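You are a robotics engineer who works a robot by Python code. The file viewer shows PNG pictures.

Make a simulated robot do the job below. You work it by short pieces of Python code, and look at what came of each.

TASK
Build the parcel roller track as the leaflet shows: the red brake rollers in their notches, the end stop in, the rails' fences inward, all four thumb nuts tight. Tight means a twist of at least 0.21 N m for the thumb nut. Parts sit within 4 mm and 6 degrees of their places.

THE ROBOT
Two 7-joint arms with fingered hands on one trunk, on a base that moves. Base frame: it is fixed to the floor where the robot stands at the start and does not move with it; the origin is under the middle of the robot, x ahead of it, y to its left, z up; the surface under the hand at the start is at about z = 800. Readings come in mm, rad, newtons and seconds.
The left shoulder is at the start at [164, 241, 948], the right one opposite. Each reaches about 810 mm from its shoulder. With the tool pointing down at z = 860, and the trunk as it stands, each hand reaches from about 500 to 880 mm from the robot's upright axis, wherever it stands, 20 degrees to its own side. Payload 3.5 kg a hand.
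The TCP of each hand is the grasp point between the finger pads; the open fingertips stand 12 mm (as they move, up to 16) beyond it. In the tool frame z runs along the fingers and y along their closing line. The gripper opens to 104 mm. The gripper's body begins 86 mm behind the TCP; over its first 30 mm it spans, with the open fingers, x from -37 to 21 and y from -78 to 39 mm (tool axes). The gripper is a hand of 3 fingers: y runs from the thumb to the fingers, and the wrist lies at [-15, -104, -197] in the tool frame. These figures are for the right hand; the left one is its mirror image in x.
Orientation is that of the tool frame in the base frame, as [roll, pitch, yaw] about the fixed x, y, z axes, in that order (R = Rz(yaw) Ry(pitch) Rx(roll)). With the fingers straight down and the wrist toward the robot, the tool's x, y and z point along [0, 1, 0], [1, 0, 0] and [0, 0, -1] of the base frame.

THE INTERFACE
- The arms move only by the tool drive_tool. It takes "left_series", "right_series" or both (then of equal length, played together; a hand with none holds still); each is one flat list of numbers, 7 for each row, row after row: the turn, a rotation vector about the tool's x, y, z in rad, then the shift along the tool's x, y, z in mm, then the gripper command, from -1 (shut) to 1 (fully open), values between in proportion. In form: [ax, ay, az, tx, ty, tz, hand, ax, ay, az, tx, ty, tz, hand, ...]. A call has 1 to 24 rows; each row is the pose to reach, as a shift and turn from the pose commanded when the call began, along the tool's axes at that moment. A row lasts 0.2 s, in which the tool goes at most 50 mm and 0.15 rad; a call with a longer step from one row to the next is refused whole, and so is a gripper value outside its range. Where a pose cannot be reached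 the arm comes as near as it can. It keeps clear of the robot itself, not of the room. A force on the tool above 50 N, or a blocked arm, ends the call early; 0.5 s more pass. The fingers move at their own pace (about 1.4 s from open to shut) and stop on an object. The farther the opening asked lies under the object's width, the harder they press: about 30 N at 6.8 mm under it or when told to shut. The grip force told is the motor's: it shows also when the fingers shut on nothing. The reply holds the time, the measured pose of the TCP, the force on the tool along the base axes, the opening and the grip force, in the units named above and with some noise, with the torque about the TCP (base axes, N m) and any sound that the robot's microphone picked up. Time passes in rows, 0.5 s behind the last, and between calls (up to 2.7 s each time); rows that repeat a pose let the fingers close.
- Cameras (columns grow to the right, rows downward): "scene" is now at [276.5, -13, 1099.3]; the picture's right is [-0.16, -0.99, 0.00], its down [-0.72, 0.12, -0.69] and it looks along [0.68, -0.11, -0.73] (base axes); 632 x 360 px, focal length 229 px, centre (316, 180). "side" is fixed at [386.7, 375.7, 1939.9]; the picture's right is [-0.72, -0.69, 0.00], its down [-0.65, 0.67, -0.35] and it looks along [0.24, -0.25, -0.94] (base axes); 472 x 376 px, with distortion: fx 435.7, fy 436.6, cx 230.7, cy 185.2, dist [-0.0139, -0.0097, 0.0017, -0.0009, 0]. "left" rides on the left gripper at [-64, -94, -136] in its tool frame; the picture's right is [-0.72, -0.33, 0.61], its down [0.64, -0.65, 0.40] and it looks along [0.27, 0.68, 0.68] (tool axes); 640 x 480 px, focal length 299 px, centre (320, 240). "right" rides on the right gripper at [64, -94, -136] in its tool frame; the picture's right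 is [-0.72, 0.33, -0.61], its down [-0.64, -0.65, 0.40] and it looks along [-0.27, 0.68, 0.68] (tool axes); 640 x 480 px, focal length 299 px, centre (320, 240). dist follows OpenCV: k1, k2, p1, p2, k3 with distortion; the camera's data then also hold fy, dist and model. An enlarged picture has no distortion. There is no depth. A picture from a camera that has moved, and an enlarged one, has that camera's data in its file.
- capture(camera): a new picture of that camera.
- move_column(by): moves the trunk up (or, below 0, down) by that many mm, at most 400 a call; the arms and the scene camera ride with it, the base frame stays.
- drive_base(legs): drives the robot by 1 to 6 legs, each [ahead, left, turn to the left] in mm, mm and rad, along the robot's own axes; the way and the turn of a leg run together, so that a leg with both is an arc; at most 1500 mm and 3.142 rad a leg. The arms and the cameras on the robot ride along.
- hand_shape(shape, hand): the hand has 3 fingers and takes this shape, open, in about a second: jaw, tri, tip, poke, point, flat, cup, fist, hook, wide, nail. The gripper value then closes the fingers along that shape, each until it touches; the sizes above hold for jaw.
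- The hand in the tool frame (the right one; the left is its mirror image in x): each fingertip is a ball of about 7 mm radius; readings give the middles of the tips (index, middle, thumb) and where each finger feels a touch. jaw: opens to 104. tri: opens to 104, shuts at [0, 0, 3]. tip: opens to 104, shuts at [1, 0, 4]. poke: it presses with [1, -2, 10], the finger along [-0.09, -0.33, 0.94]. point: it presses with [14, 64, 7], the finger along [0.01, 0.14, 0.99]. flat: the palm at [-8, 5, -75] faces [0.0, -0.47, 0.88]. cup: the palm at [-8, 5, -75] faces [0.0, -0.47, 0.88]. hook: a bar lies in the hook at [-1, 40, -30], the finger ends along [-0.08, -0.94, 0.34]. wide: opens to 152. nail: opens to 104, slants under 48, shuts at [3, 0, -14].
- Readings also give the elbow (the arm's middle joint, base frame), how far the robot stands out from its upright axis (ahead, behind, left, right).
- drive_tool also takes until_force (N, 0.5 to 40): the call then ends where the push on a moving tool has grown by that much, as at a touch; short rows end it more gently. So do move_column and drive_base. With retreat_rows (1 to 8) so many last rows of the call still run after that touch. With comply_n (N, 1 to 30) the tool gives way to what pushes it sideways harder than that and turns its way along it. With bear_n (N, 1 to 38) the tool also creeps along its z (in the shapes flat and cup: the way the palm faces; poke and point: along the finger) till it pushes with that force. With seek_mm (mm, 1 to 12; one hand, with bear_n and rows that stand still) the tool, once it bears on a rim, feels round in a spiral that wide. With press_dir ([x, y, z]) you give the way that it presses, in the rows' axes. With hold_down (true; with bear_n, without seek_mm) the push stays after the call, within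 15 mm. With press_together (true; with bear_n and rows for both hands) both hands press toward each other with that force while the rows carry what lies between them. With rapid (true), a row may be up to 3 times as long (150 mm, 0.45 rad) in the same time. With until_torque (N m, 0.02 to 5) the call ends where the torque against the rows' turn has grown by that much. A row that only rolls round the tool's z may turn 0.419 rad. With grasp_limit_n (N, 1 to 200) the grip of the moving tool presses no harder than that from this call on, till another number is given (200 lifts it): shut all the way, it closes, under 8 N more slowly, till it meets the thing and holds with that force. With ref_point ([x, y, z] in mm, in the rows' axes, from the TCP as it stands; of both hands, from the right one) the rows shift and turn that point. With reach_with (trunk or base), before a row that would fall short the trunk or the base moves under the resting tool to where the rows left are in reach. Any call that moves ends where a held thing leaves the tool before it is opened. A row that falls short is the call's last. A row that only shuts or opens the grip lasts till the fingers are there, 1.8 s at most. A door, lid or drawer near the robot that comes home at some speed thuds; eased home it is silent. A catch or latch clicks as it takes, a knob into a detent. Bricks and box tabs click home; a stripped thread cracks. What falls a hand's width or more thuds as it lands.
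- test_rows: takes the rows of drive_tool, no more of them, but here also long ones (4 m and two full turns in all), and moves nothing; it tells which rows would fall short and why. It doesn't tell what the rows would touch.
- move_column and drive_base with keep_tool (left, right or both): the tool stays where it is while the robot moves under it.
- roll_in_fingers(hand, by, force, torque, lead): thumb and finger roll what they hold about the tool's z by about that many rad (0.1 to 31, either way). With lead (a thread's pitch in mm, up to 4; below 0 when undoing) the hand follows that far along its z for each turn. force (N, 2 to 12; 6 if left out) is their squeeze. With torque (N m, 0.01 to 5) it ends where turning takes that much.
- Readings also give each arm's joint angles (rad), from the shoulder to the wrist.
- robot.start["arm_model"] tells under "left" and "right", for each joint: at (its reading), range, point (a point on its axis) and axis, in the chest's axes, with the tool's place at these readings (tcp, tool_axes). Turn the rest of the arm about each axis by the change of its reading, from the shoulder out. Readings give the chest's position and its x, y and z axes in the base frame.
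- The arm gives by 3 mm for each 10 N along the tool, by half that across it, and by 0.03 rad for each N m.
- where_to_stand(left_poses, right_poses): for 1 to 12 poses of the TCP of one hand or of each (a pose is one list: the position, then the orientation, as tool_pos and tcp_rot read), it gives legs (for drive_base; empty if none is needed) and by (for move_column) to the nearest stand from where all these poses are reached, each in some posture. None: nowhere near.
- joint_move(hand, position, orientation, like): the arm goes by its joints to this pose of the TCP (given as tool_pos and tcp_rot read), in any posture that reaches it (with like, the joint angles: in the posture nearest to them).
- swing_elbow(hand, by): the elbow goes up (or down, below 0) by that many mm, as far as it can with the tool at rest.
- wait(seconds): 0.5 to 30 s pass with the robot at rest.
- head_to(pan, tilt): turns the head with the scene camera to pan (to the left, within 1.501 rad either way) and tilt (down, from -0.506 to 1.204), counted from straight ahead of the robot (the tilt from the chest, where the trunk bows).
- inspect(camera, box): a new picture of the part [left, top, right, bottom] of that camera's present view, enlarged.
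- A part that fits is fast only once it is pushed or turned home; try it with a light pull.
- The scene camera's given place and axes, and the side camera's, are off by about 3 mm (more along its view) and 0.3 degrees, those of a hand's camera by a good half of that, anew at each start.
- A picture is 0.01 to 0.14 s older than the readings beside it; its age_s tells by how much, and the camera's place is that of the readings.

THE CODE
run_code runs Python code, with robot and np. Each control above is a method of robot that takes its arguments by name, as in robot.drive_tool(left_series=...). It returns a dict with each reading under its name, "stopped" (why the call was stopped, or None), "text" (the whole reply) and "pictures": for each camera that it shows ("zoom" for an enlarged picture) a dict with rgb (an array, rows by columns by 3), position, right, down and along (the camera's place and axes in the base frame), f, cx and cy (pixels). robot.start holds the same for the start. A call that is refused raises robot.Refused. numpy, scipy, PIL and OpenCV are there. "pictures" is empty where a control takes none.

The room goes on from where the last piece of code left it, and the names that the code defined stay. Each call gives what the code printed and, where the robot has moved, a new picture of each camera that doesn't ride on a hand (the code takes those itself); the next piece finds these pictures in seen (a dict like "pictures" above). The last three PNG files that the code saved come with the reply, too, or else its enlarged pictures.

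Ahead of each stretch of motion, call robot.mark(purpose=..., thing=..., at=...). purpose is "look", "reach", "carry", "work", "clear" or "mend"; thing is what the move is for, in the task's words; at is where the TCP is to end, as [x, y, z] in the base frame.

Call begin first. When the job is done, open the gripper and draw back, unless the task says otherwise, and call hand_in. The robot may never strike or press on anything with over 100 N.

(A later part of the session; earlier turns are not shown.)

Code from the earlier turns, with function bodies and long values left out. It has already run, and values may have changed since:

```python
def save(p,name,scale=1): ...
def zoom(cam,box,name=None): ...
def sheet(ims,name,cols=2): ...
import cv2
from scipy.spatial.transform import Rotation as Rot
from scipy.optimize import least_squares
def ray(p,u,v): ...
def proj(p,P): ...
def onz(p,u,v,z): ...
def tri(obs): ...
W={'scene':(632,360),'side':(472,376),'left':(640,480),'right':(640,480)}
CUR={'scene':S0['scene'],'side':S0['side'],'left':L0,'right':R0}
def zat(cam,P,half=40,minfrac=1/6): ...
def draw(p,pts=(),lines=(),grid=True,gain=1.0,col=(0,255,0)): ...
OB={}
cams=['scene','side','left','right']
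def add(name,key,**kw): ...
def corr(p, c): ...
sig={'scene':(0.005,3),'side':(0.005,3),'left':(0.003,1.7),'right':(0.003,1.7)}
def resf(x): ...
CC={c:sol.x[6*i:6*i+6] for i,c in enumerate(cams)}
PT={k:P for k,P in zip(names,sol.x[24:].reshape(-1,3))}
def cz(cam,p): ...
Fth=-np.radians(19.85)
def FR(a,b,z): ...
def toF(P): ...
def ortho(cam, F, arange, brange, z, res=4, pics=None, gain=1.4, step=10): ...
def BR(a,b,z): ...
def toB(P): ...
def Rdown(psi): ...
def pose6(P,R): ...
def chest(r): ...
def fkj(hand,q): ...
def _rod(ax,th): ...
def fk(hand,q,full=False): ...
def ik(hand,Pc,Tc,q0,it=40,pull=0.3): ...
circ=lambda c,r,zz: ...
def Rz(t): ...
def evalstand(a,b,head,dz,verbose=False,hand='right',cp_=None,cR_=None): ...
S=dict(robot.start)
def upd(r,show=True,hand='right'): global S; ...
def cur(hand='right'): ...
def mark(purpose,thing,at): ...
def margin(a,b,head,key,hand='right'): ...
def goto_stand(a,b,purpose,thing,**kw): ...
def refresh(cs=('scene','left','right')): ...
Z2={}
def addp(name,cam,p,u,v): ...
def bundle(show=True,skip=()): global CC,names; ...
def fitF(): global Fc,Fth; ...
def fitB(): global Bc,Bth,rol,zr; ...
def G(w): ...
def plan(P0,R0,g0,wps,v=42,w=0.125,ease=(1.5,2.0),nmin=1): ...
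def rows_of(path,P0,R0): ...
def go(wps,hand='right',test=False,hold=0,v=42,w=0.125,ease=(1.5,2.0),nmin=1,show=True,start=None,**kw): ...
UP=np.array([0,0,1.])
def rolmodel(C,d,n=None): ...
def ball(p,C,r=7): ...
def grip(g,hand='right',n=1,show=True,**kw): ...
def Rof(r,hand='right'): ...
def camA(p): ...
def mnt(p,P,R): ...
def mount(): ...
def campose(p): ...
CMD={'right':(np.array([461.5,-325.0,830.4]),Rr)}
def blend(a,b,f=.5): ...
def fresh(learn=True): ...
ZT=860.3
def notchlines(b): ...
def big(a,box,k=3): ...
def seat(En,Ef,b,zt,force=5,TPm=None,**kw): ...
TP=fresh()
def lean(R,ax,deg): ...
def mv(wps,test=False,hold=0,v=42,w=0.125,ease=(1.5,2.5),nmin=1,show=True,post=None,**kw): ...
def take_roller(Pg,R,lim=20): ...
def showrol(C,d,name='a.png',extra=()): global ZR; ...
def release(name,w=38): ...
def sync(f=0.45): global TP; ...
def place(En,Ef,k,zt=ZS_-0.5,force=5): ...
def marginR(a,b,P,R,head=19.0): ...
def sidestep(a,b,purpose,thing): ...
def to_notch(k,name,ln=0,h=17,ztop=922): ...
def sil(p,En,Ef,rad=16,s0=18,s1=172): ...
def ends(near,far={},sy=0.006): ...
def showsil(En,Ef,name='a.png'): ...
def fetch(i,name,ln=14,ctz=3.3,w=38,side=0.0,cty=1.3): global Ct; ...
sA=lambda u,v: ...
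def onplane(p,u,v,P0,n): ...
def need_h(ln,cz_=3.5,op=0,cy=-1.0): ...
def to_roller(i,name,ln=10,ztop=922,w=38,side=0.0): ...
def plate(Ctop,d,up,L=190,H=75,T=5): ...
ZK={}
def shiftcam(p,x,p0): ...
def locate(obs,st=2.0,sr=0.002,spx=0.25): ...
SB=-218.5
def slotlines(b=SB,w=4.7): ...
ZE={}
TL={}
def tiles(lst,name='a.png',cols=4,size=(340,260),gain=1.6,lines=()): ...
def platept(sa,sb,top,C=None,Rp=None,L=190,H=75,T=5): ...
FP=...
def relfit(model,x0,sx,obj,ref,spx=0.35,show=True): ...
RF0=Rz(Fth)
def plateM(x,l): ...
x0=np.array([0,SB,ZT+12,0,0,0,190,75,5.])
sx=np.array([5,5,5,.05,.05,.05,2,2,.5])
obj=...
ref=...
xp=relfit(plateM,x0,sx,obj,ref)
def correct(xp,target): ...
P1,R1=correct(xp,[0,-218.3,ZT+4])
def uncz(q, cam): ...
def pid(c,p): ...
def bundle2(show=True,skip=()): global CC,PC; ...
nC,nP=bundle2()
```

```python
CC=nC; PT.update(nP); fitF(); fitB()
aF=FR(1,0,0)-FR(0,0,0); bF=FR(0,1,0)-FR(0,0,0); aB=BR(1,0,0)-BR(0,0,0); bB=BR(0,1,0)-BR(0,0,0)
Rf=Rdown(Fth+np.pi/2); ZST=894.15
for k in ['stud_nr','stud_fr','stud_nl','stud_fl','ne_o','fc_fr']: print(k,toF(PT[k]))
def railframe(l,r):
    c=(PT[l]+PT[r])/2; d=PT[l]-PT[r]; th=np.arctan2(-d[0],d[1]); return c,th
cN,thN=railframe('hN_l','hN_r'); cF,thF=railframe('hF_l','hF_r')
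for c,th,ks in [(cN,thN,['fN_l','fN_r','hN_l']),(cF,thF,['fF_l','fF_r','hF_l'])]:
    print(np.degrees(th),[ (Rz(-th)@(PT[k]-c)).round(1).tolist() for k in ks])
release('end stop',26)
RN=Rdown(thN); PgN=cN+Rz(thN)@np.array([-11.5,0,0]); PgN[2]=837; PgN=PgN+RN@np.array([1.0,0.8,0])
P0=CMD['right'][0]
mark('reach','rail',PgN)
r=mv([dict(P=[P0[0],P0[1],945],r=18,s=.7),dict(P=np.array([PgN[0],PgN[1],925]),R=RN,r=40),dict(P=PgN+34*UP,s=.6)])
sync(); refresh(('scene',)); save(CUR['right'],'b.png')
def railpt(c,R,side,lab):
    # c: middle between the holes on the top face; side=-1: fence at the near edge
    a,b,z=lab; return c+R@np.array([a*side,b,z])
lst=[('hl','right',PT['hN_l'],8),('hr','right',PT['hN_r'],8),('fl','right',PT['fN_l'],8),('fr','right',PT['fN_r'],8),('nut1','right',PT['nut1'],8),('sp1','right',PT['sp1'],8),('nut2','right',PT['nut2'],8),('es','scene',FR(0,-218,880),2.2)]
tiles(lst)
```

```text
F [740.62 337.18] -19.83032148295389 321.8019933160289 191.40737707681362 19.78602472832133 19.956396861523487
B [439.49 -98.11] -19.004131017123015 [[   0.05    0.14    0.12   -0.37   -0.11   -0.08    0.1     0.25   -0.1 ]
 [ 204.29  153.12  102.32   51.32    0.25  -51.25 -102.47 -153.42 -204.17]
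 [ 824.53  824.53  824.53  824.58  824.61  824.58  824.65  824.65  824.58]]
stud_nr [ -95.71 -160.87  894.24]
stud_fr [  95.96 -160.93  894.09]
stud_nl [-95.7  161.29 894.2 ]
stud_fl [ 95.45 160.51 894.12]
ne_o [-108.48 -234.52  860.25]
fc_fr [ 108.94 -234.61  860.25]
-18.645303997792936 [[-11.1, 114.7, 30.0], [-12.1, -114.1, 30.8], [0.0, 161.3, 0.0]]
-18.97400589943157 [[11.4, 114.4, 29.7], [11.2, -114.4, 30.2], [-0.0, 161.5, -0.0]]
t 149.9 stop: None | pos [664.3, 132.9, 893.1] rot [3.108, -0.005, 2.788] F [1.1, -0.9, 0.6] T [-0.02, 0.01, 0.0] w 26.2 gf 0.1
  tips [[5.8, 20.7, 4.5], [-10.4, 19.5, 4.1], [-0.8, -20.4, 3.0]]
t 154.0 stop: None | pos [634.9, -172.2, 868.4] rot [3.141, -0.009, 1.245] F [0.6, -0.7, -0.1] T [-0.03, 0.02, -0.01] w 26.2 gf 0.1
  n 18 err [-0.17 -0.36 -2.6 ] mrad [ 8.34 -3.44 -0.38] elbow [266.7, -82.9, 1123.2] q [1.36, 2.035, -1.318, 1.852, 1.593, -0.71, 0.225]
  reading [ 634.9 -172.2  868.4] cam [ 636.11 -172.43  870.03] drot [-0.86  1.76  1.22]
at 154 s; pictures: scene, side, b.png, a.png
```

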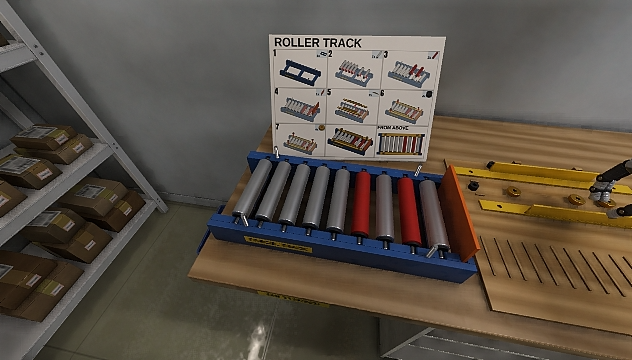

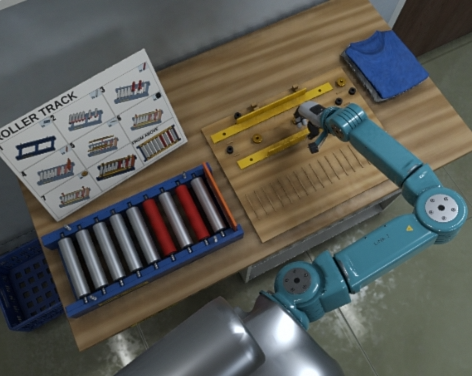

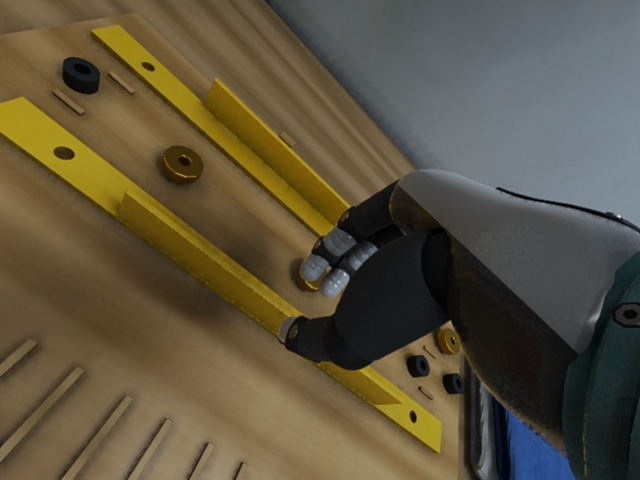

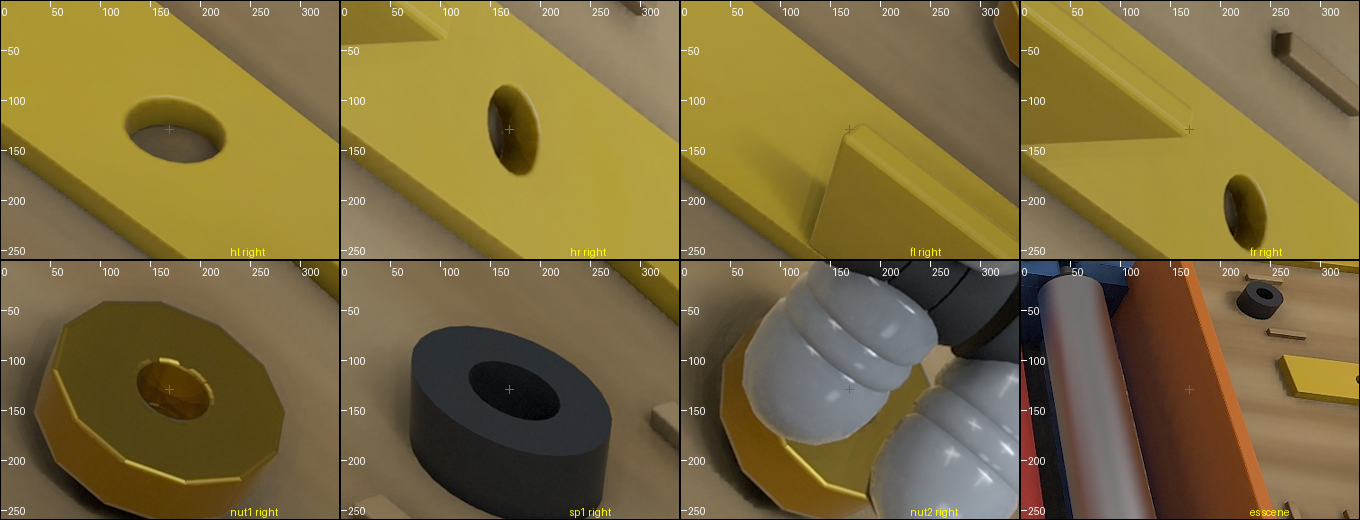

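```python
for k,kk,u,v in [('hN_l','hl',175.5,128.5),('hN_r','hr',173.5,129.5),('nut1','nut1',175,129.5),('sp1','sp1',174.5,130)]: addp(k,'right',uncz(TL[kk,'right'],'right'),u,v)
sync(0.5)
r=mv([dict(P=PgN+18*UP,R=RN,g=G(22),r=5),dict(P=PgN,g=G(18))],v=12,ease=(1,1.5),post=-1,grasp_limit_n=30)
print(S['right_fingertips'],S.get('right_touch'))
sync(); refresh(('scene',))
tiles([('hl','right',PT['hN_l'],8),('hr','right',PT['hN_r'],8),('tcp','right',TP[0],5),('tcp','side',TP[0],3)])
```

```text
reading [ 634.9 -172.2  868.4] cam [ 636.08 -172.42  869.99] drot [-0.84  1.72  1.19]
t 156.3 stop: None | pos [634.9, -172.5, 834.5] rot [-3.141, 0.002, 1.237] F [-0.3, 0.2, 1.0] T [0.0, -0.03, 0.0] w 0.0 gf 29.7
  n 5 err [-0.17 -0.66 -2.5 ] mrad [-1.7   1.21 -8.37] elbow [273.5, -84.0, 1121.6] q [1.326, 2.011, -1.4, 1.852, 1.511, -0.604, 0.291]
[[6.3, 6.6, 3.8], [-10.2, 6.1, 4.4], [-0.5, -7.4, 2.7]] [[6.1, 2.1, 3.7], [-9.7, 1.4, 4.4], [-0.1, -1.9, 3.4]]
  reading [ 634.9 -172.5  834.5] cam [ 634.64 -172.57  835.37] drot [-0.01 -1.31  0.49]
at 156 s; pictures: scene, side, a.png
```

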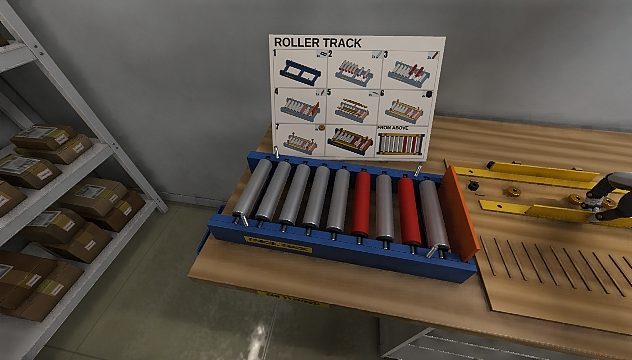

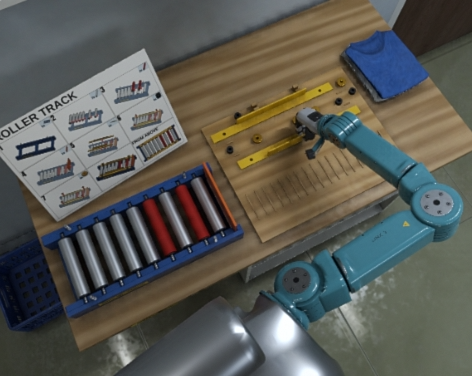

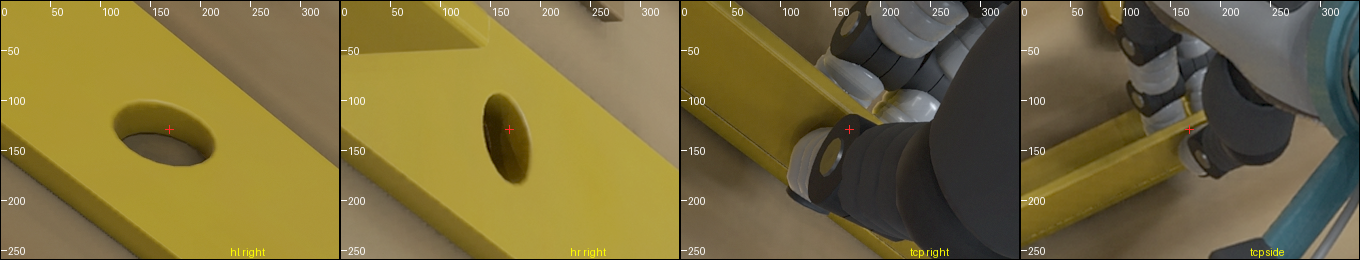

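```python
P,R=TP
RT=(R.T@(cN-P),R.T@Rz(thN))   # rail in the tool: middle of the top face between the holes, axes a,b,z
print(RT[0])
P0=CMD['right'][0]
def rail_tcp(a,b,z,RT,Rw=None):
    Rw=RF0 if Rw is None else Rw
    R=Rw@RT[1].T; return FR(a,b,z)-R@RT[0],R
RF0=Rz(Fth)
mark('carry','rail',rail_tcp(95.7,0,ZT+6,RT)[0])
r=mv([dict(P=P0+100*UP,r=50,s=.6),dict(P=P0+125*UP+55*bB,s=.8)])
sync(); refresh(('scene',))
def railnow(): P,R=TP; return P+R@RT[0],R@RT[1]
def rpt(l,side,pose=None):
    c,R=railnow() if pose is None else pose
    return c+R@np.array([l[0]*side,l[1],l[2]])
HL,HR=(0,161,0),(0,-161,0); FL,FRr=(11.5,115,30),(11.5,-115,30)
tiles([('hl','right',rpt(HL,-1),6),('hr','right',rpt(HR,-1),6),('fl','right',rpt(FL,-1),6),('fr','right',rpt(FRr,-1),6),('hl','scene',rpt(HL,-1),5),('fl','scene',rpt(FL,-1),5),('hl','side',rpt(HL,-1),4),('hr','side',rpt(HR,-1),4)])
```

```text
[-0.6  10.73 21.47]
t 158.3 stop: None | pos [652.8, -121.2, 961.9] rot [-3.141, 0.002, 1.237] F [-0.2, -0.8, -2.7] T [0.02, 0.04, 0.0] w 0.0 gf 29.5
  n 8 err [-0.05 -1.05  0.83] mrad [-0.93  0.96 -4.72] elbow [266.6, -77.7, 1134.9] q [1.335, 2.033, -0.958, 1.977, 1.585, -1.028, 0.415]
  reading [ 652.8 -121.2  961.9] cam [ 652.71 -119.59  962.42] drot [ 0.1  -0.84 -1.53]
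at 158 s; pictures: scene, side, a.png
```

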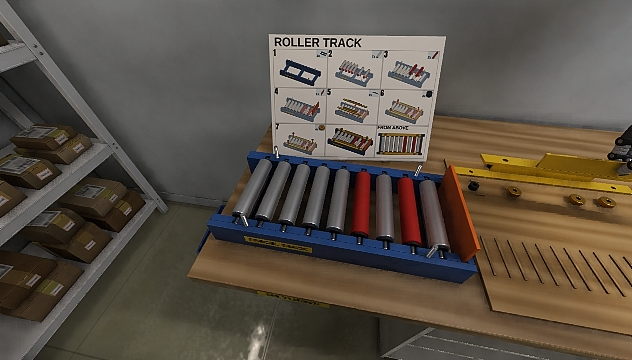

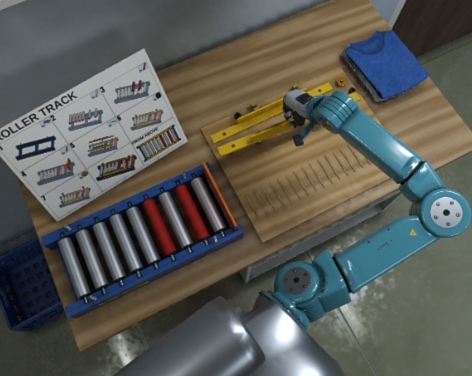

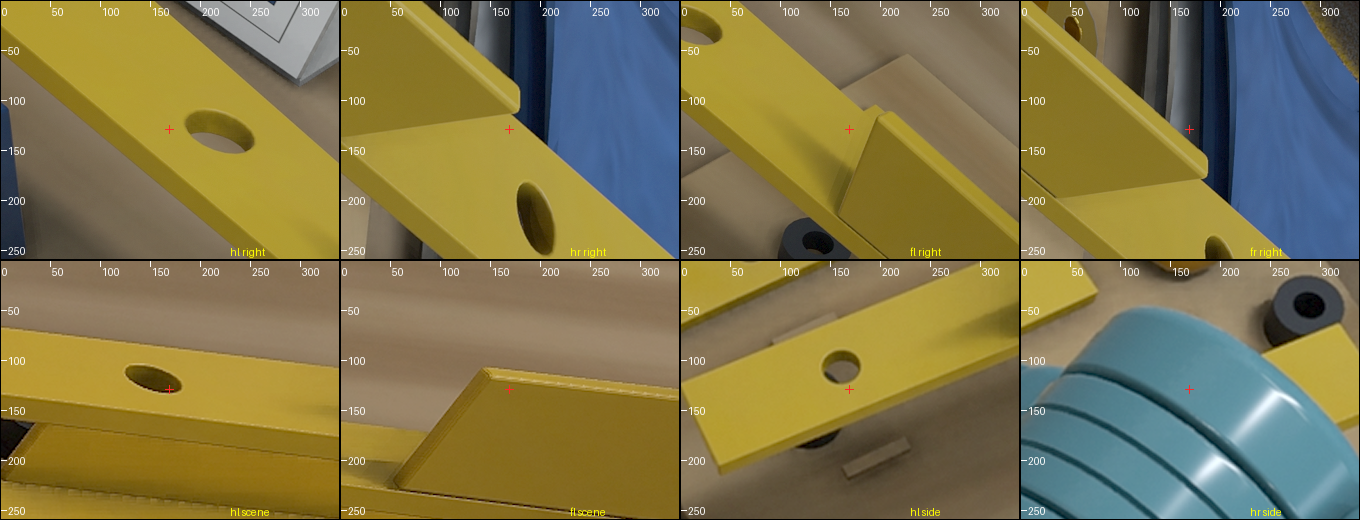

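```python
def railM(side):
    def f(x,l): return FR(*(x[:3]+Rot.from_rotvec(x[3:6]).as_matrix()@np.array([l[0]*side,l[1],l[2]])))
    return f
def railx0():
    c,R=railnow(); return np.r_[toF(c),Rot.from_matrix(RF0.T@R).as_rotvec()]
def setRT(x):
    global RT
    P,R=TP; RT=(R.T@(FR(*x[:3])-P),R.T@RF0@Rot.from_rotvec(x[3:6]).as_matrix()); print('rail in tool',RT[0],np.degrees(Rot.from_matrix(Rdown(0)@RT[1]).as_rotvec()))
obj=[('hl','right',219,131,HL),('hr','right',195,219,HR),('fl','right',201,110,FL),('fr','right',187,168,FRr),('hl','scene',153,118,HL),('fl','scene',147,110,FL),('hl','side',161,106,HL)]
x=relfit(railM(-1),railx0(),np.array([3,3,3,.1,.05,.05]),obj,[]); print(railx0())
setRT(x)
Ph,Rh=rail_tcp(95.7,0,ZST+6+9,RT)
r=mv([dict(P=np.array([Ph[0],Ph[1],962]),R=Rh,r=18),dict(P=Ph,s=.4)],v=38)
sync(); refresh(('scene','left'))
def railtiles(side):
    sl,sr=(PT['stud_fl'],PT['stud_fr']) if side<0 else (PT['stud_nl'],PT['stud_nr'])
    lst=[('hl','right',rpt(HL,side),6),('hr','right',rpt(HR,side),6),('fl','right',rpt(FL,side),6),('fr','right',rpt(FRr,side),6),
     ('hl','scene',rpt(HL,side),5),('hr','scene',rpt(HR,side),5),('hl','side',rpt(HL,side),5),('hr','side',rpt(HR,side),5),
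     ('sl','right',sl,6),('sr','right',sr,6),('sl','scene',sl,5),('sr','scene',sr,5),('hl','left',rpt(HL,side),6),('sl','left',sl,6),('fl','scene',rpt(FL,side),5),('fr','scene',rpt(FRr,side),5)]
    tiles(lst)
railtiles(-1); save(CUR['right'],'b.png')
```

```text
res {'hlri': [0.0, 0.0], 'hrri': [-0.1, -0.1], 'flri': [-0.1, -0.0], 'frri': [0.2, 0.1], 'hlsc': [0.2, 0.0], 'flsc': [-0.1, -0.0], 'hlsi': [-0.0, 0.0]}
x [80.6276, -461.7756, 940.7665, -0.0268, 0.1011, -0.0538] sd [1.1295, 0.9692, 1.332, 0.0033, 0.0079, 0.003]
{'right': [-0.8, -0.6, 0.3], 'scene': [0.6, -0.1, -0.3], 'side': [0.2, 0.2, -0.0]}
[  83.31 -460.58  940.09   -0.      0.      0.02]
rail in tool [-1.76  8.03 20.8 ] [-1.42  5.8  -3.91]
t 162.0 stop: None | pos [820.8, 308.6, 929.1] rot [3.039, -0.024, 1.293] F [-0.2, 0.0, -2.2] T [0.02, 0.01, 0.01] w 0.0 gf 30.0
  n 16 err [-0.49 -0.16  0.05] mrad [ 2.44 -1.23 -1.12] elbow [629.0, 59.3, 1054.3] q [1.751, 0.585, -1.319, 2.012, 0.829, -1.798, 1.534]
  reading [820.8 308.6 929.1] cam [820.94 309.54 929.67] drot [ 0.48 -1.5  -1.4 ]
at 162 s; pictures: scene, side, a.png, b.png
```

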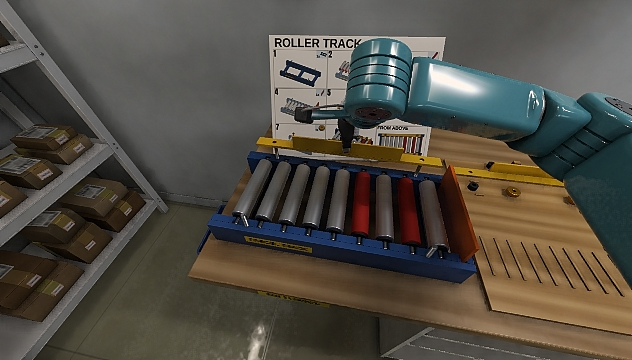

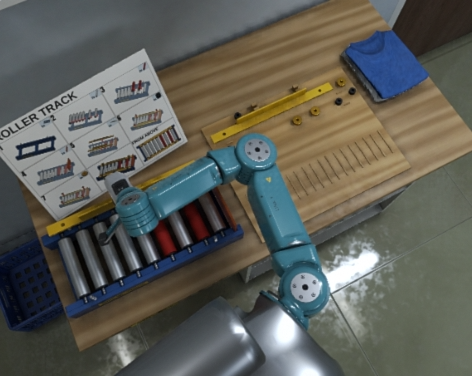

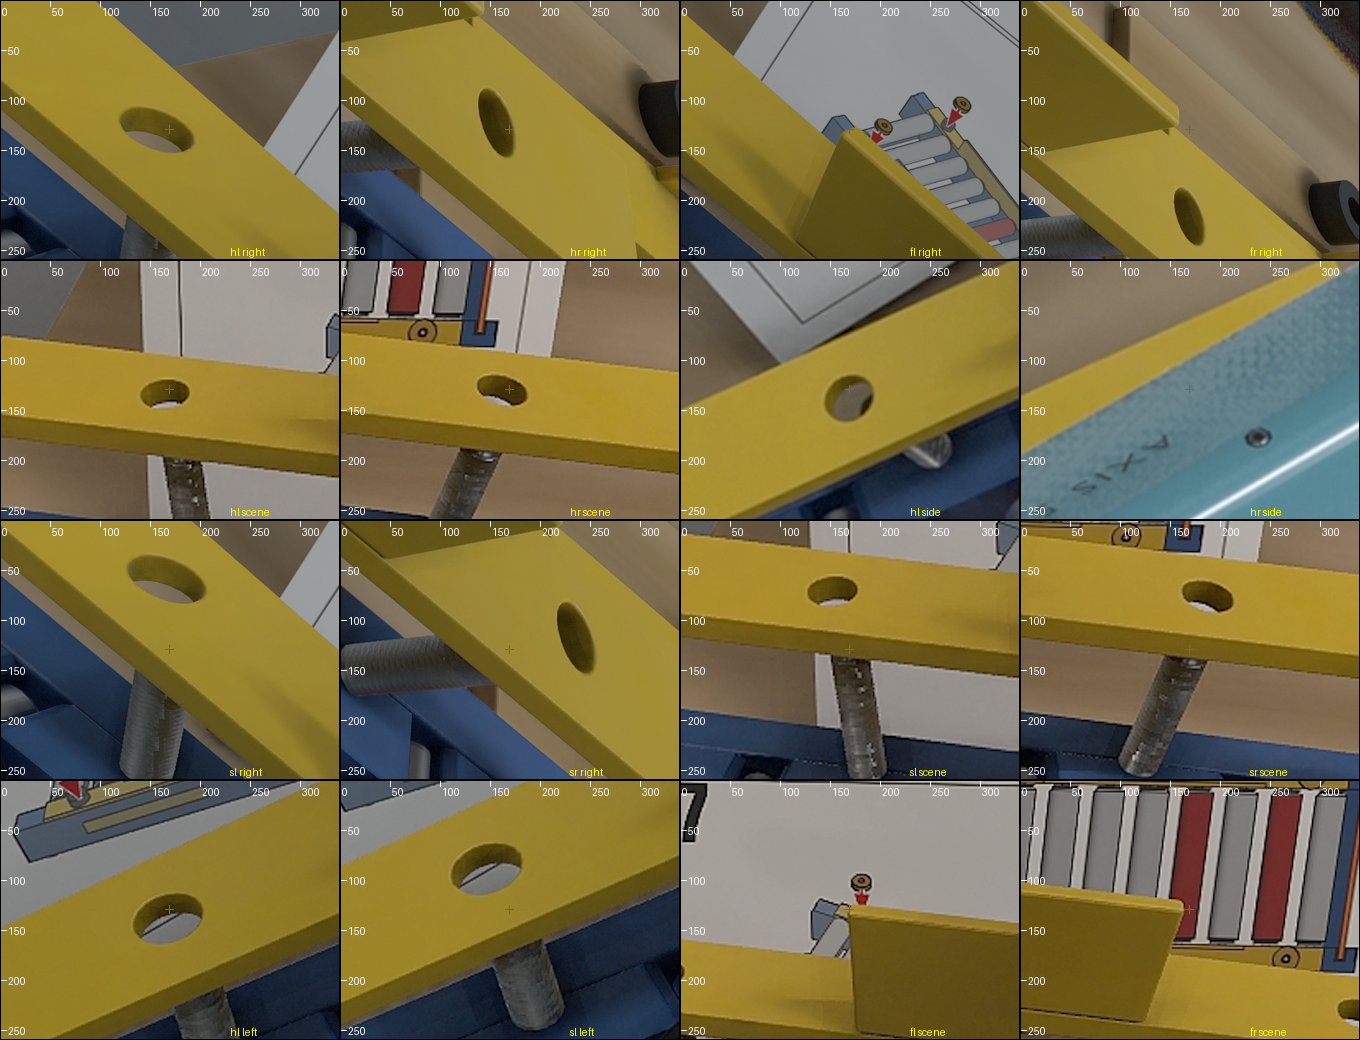

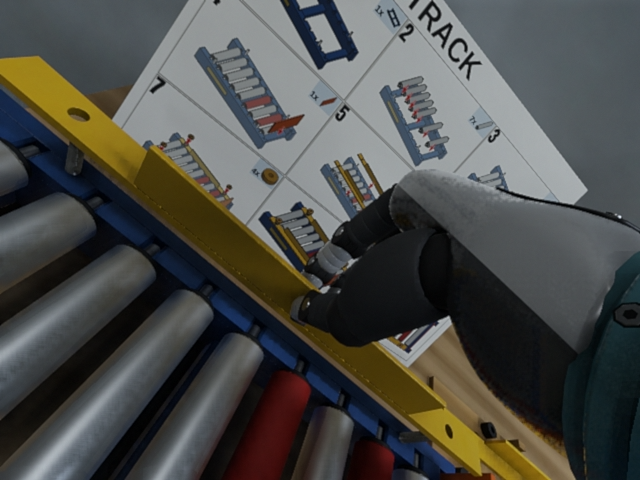

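```python
def circ3(C,r,n=32):
    t=np.linspace(0,2*np.pi,n+1); return np.array(C)+r*np.stack([np.cos(t),np.sin(t),0*t],1)
SF={k:FR(a,b,ZT) for k,(a,b) in dict(fl=(95.7,160.9),fr=(95.7,-160.9),nl=(-95.7,160.9),nr=(-95.7,-160.9)).items()}
STP={k:v+(ZST-ZT)*UP for k,v in SF.items()}
def studlines(cam,k,z1=20):
    p=cz(cam,CUR[cam]); return [circ3(SF[k],4)]+sil(p,SF[k],SF[k]+UP,4,0,z1)
def reftiles(side,name='a.png'):
    l,r_=('fl','fr') if side<0 else ('nl','nr'); ol,or_=('nl','nr') if side<0 else ('fl','fr')
    lst=[('bl','right',SF[l],8),('br','right',SF[r_],8),('bl','scene',SF[l],6),('br','scene',SF[r_],6),('bl','left',SF[l],6),('bl','side',SF[l],5),('ol','scene',STP[ol],6),('or','scene',STP[or_],6)]
    tiles(lst,name,lines=[circ3(SF[k],4) for k in SF],gain=2.0)
reftiles(-1)
```

```text
at 162 s; pictures: a.png
```

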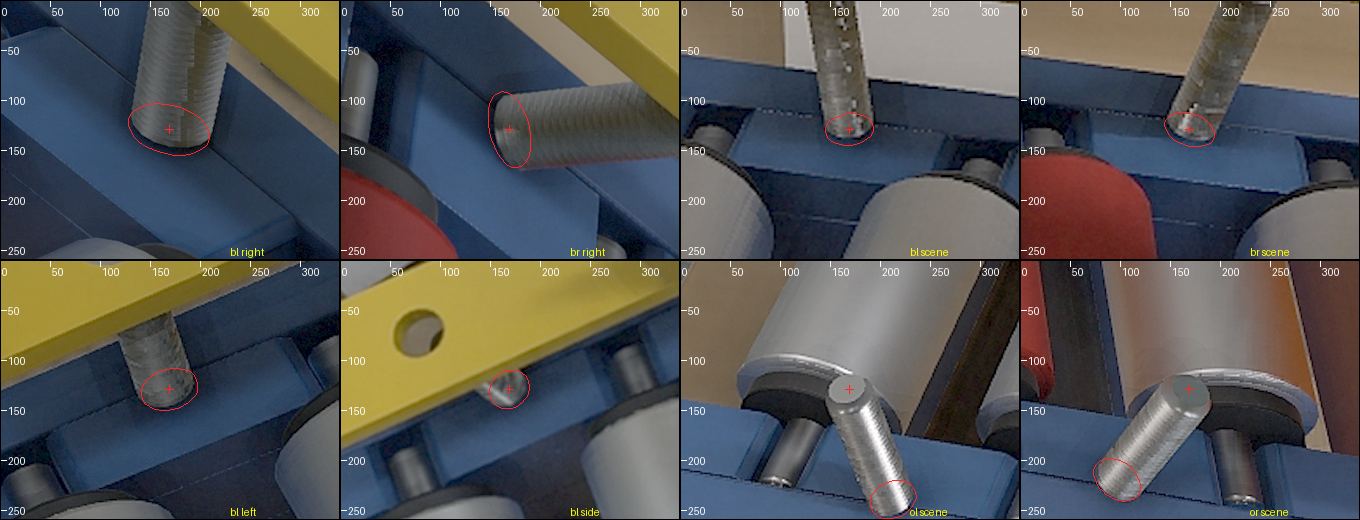

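```python
obj=[('hl','right',156.5,129.5,HL),('hr','right',156.5,122.5,HR),('fl','right',171,131,FL),('fr','right',158,118,FRr),('hl','scene',164.5,133,HL),('hr','scene',162,130,HR),('hl','side',169,138,HL),('hl','left',167.5,138.5,HL),('fl','scene',171,126,FL),('fr','scene',162,122,FRr)]
ref=[('bl','right',171.5,127.5),('br','right',171,132),('bl','scene',169,128),('br','scene',169,127),('bl','left',164,130),('bl','side',167,128),('ol','scene',166,129),('or','scene',168,128)]
def railfit(side,obj,ref):
    x=relfit(railM(side),railx0(),np.array([3,3,3,.1,.05,.05]),obj,ref)
    a=95.7*-side
    for l in (HL,HR): print('hole bottom - stud top',toF(railM(side)(x,(l[0],l[1],-6)))-[a,np.sign(l[1])*160.9,ZST])
    return x
x=railfit(-1,obj,ref)
```

```text
res {'hlri': [0.2, 0.2], 'hrri': [-0.1, -0.1], 'flri': [-0.0, -0.5], 'frri': [0.9, -0.1], 'hlsc': [-0.2, 0.1], 'hrsc': [-0.0, 0.1], 'hlsi': [-0.0, -0.1], 'hlle': [-0.0, 0.1], 'flsc': [-0.5, 0.1], 'frsc': [0.8, 0.6], 'blri': [-0.2, 0.2], 'brri': [-0.2, 0.1], 'blsc': [-0.1, -0.1], 'brsc': [-0.0, -0.1], 'blle': [0.0, -0.1], 'blsi': [0.0, 0.1], 'olsc': [0.3, -0.2], 'orsc': [0.1, -0.1]}
x [95.3259, 0.3655, 908.1518, 0.0093, 0.0506, 0.0114] sd [0.2639, 0.2085, 0.3185, 0.002, 0.0083, 0.002]
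{'left': [-0.3, -0.4, -0.2], 'right': [0.4, -0.0, -0.0], 'scene': [-0.2, -0.6, -0.2], 'side': [-0.3, -0.1, -0.1]}
hole bottom - stud top [-2.47  0.5   9.55]
hole bottom - stud top [1.11 0.34 6.47]
at 162 s; pictures: none, as the robot has not moved
```

```python
xx=x.copy(); xx[4]*=0.7
P1,R1=correct(xx,[95.7,0,ZST+6+2.5])
setRT(x)
r=mv([dict(P=P1,R=R1)],v=3,w=0.015,ease=(.5,1),nmin=3)
sync(); refresh(('scene',))
def railtiles2(side):
    l,r_=('fl','fr') if side<0 else ('nl','nr'); ol,or_=('nl','nr') if side<0 else ('fl','fr')
    lst=[('hl','right',rpt(HL,side),6),('hr','right',rpt(HR,side),6),('hl','scene',rpt(HL,side),6),('hr','scene',rpt(HR,side),6),
     ('bl','right',SF[l],8),('br','right',SF[r_],8),('bl','scene',SF[l],6),('br','scene',SF[r_],6),
     ('hl','side',rpt(HL,side),6),('hr','side',rpt(HR,side),6),('hl','left',rpt(HL,side),6),('bl','left',SF[l],6),
     ('fl','right',rpt(FL,side),6),('fl','scene',rpt(FL,side),5),('ol','scene',STP[ol],6),('or','scene',STP[or_],6)]
    tiles(lst,lines=[circ3(SF[k],4) for k in SF],gain=1.8)
railtiles2(-1)
```

```text
rail in tool [-1.5   7.77 21.93] [-0.84  8.72 -3.28]
t 163.2 stop: None | pos [820.5, 309.1, 922.4] rot [3.005, -0.012, 1.286] F [0.2, 0.3, -2.1] T [0.0, 0.03, 0.02] w 0.0 gf 30.1
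  n 4 err [-0.24  0.13 -0.93] mrad [0.94 0.51 3.48] elbow [627.4, 61.0, 1050.7] q [1.742, 0.578, -1.346, 2.035, 0.778, -1.812, 1.559]
  reading [820.5 309.1 922.4] cam [820.59 309.78 923.41] drot [-0.8  -2.18  0.86]
at 163 s; pictures: scene, side, a.png
```

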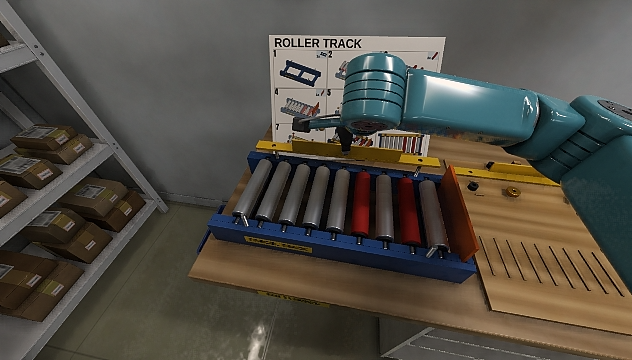

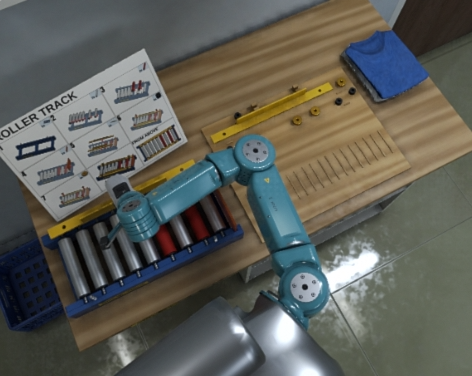

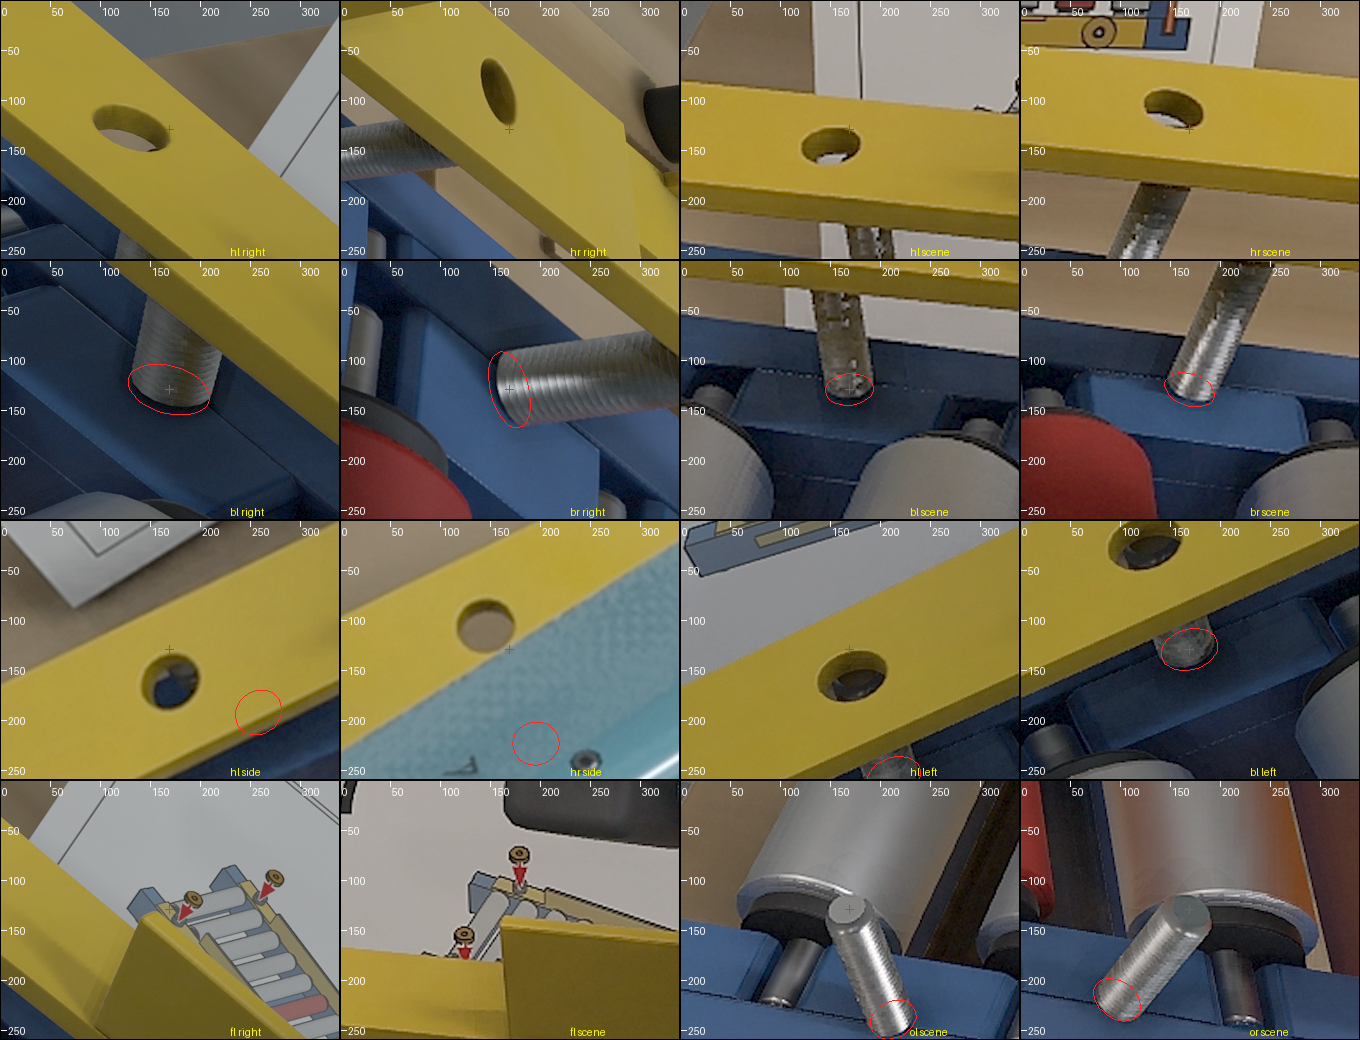

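```python
obj=[('hl','right',131,128,HL),('hr','right',158,92,HR),('fl','right',149,134,FL),('hl','scene',151,146,HL),('hr','scene',153,109,HR),('hl','side',170,162,HL),('hr','side',146,107,HR),('hl','left',172,156,HL),('fl','scene',162,139,FL)]
ref=[('bl','right',171,126),('br','right',173,127),('bl','scene',169,127),('br','scene',168,128),('bl','left',164,129),('ol','scene',166,129),('or','scene',168,128)]
x=railfit(-1,obj,ref); setRT(x)
print(S['right_fingertips'],S.get('right_touch'))
tiles([('tcp','right',TP[0],7),('tcp','scene',TP[0],6),('tcp','left',TP[0],6),('tcp','side',TP[0],5)],'b.png',size=(420,320),cols=2)
```

```text
res {'hlri': [0.1, 0.0], 'hrri': [0.1, -0.2], 'flri': [0.0, -0.2], 'hlsc': [-0.0, -0.0], 'hrsc': [0.2, 0.3], 'hlsi': [0.0, 0.0], 'hrsi': [0.0, -0.0], 'hlle': [0.1, 0.0], 'flsc': [-0.3, 0.1], 'blri': [-0.1, 0.1], 'brri': [-0.1, 0.2], 'blsc': [-0.2, 0.0], 'brsc': [0.0, -0.1], 'blle': [-0.0, -0.0], 'olsc': [0.3, -0.2], 'orsc': [0.0, -0.0]}
x [95.3236, 1.236, 902.0788, 0.0068, 0.0108, 0.0384] sd [0.2795, 0.2172, 0.3121, 0.0022, 0.0105, 0.0016]
{'left': [-0.5, -0.4, -0.2], 'right': [0.1, 0.0, -0.4], 'scene': [-0.1, -0.3, -0.2], 'side': [-0.4, -0.3, -0.1]}
hole bottom - stud top [-6.62  1.25  3.05]
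hole bottom - stud top [5.74 1.3  0.81]
rail in tool [-0.45  7.56 22.3 ] [-0.34  8.48 -1.2 ]
[[6.3, 6.6, 3.8], [-10.4, 6.0, 3.9], [0.6, -5.7, 2.3]] [[6.0, 2.7, 3.3], [-11.4, 2.3, 2.8], [0.4, -2.1, 2.3]]
at 163 s; pictures: b.png
```

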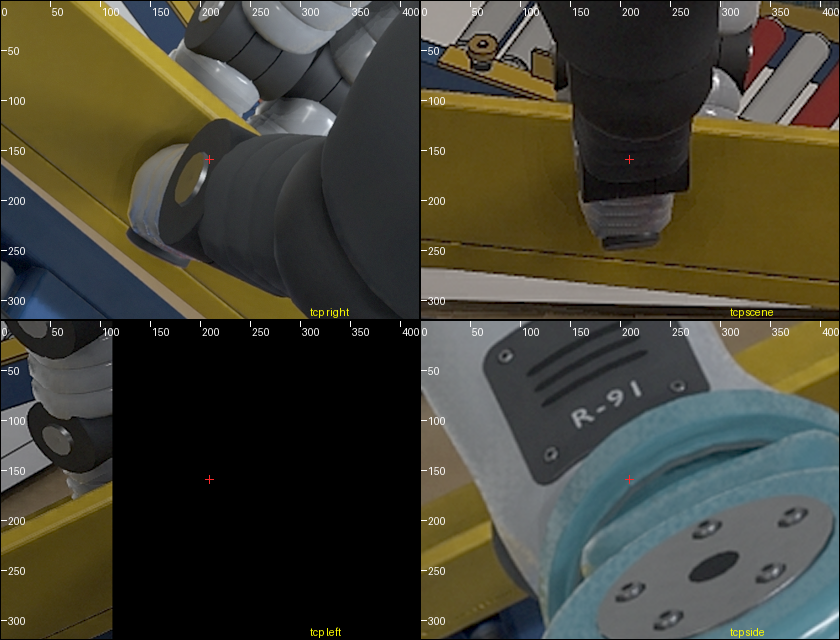

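```python
def boxat(cam,P,half=60):
    u,v=proj(cz(cam,CUR[cam]),P); w,h=W[cam]; hw=half*w/h
    u=min(max(u,hw),w-hw); v=min(max(v,half),h-half)
    return [int(round(u-hw)),int(round(v-half)),int(round(u+hw)),int(round(v+half))]
TRK={}
def track_init(keys):
    for k,P in keys.items():
        b=boxat('right',P,42); p=zoom('right',b); u,v=proj(cz('right',p),P); u=int(u);v=int(v)
        g=cv2.cvtColor(np.asarray(p['rgb']),cv2.COLOR_RGB2GRAY); TRK[k]=(b,g[v-48:v+48,u-55:u+55].copy(),(u-55,v-48),p['f']/np.linalg.norm(P-p['position']))
def track():
    o={}
    for k,(b,t,uv,s) in TRK.items():
        g=cv2.cvtColor(np.asarray(zoom('right',b)['rgb']),cv2.COLOR_RGB2GRAY); m=cv2.matchTemplate(g,t,cv2.TM_CCOEFF_NORMED); _,q,_,l=cv2.minMaxLoc(m)
        o[k]=(np.round((np.array(l)-uv)/s,1).tolist(),round(q,2))
    return o
track_init({'hl':rpt(HL,-1),'hr':rpt(HR,-1)})
for i in range(4):
    r=upd(robot.wait(seconds=0.5),False); print(r['time'],track(),S['right_fingertips'],S['right_finger_force'])
```

```text
163.7 {'hl': ([0.1, -0.1], 0.99), 'hr': ([0.0, 0.2], 1.0)} [[6.3, 6.6, 3.8], [-10.4, 6.0, 3.9], [0.6, -5.7, 2.3]] 29.8
164.2 {'hl': ([0.0, -0.1], 0.99), 'hr': ([0.0, 0.2], 1.0)} [[6.3, 6.6, 3.8], [-10.4, 6.0, 3.9], [0.6, -5.7, 2.3]] 30.3
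164.7 {'hl': ([0.0, -0.1], 0.99), 'hr': ([0.0, 0.2], 1.0)} [[6.3, 6.6, 3.8], [-10.4, 6.0, 3.9], [0.6, -5.7, 2.3]] 29.9
165.2 {'hl': ([0.0, -0.1], 0.99), 'hr': ([0.0, 0.2], 1.0)} [[6.3, 6.6, 3.8], [-10.4, 6.0, 3.9], [0.6, -5.7, 2.3]] 30.0
at 165 s; pictures: scene, side, 752_zoom.png, 754_zoom.png, 755_zoom.png
```

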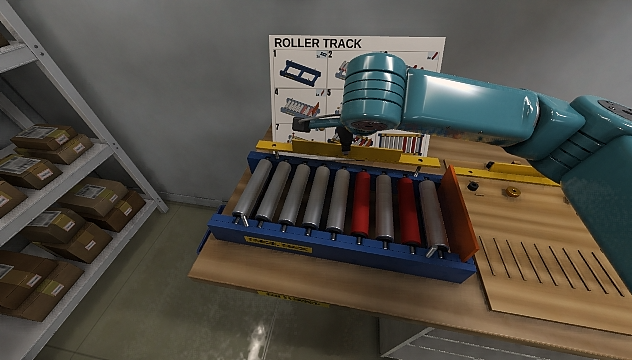

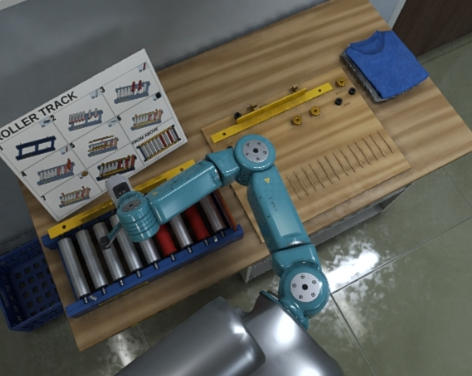

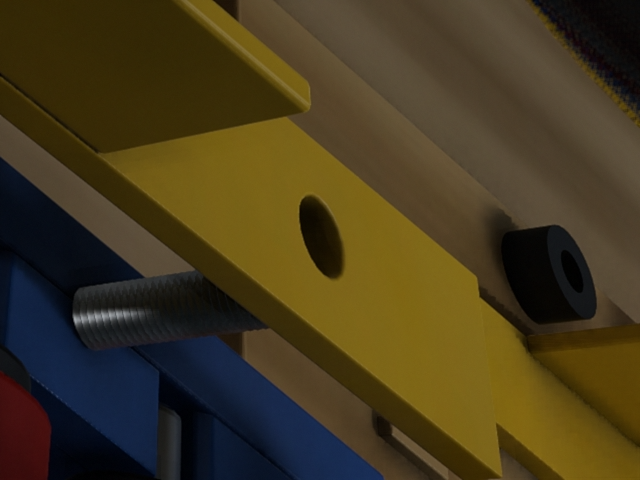

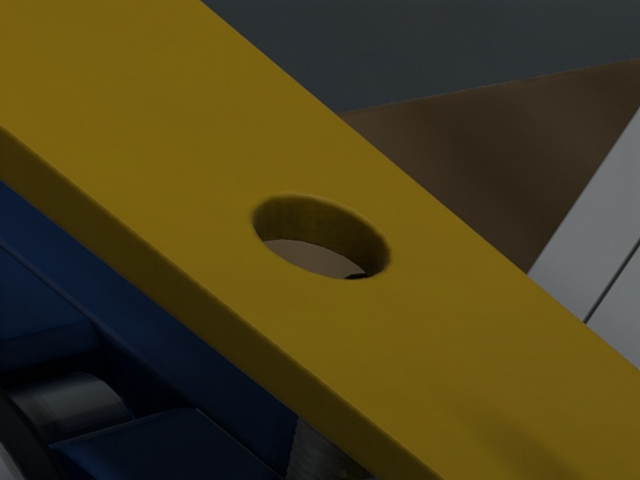

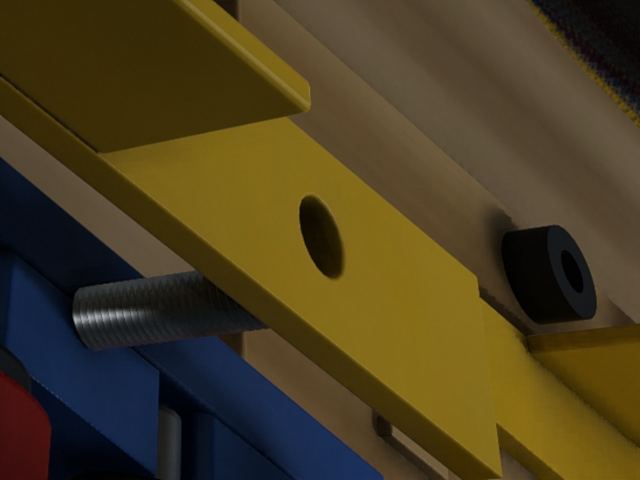

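```python
xx=x.copy(); xx[4]=0
P1,R1=correct(xx,[95.7,0,ZST+6+3.0])
r=mv([dict(P=P1,R=R1)],v=3,w=0.012,ease=(1,1.5),nmin=3)
sync(); refresh(('scene',)); print(track(),S['right_fingertips'])
railtiles2(-1)
```

```text
t 166.7 stop: None | pos [819.6, 307.8, 924.4] rot [3.006, -0.005, 1.248] F [0.2, -0.6, -2.5] T [0.06, 0.04, -0.02] w 0.0 gf 29.9
  n 5 err [-1.17 -0.61  0.19] mrad [0.72 1.52 2.17] elbow [630.7, 65.3, 1055.0] q [1.747, 0.559, -1.346, 2.019, 0.784, -1.852, 1.581]
  reading [819.6 307.8 924.4] cam [821.07 308.57 924.99] drot [-1.27  0.97 -1.59]
{'hl': ([-0.3, -0.1], 0.97), 'hr': ([-0.2, -0.2], 1.0)} [[6.3, 6.6, 3.8], [-10.4, 6.0, 3.9], [0.6, -5.7, 2.3]]
at 167 s; pictures: scene, side, a.png
```

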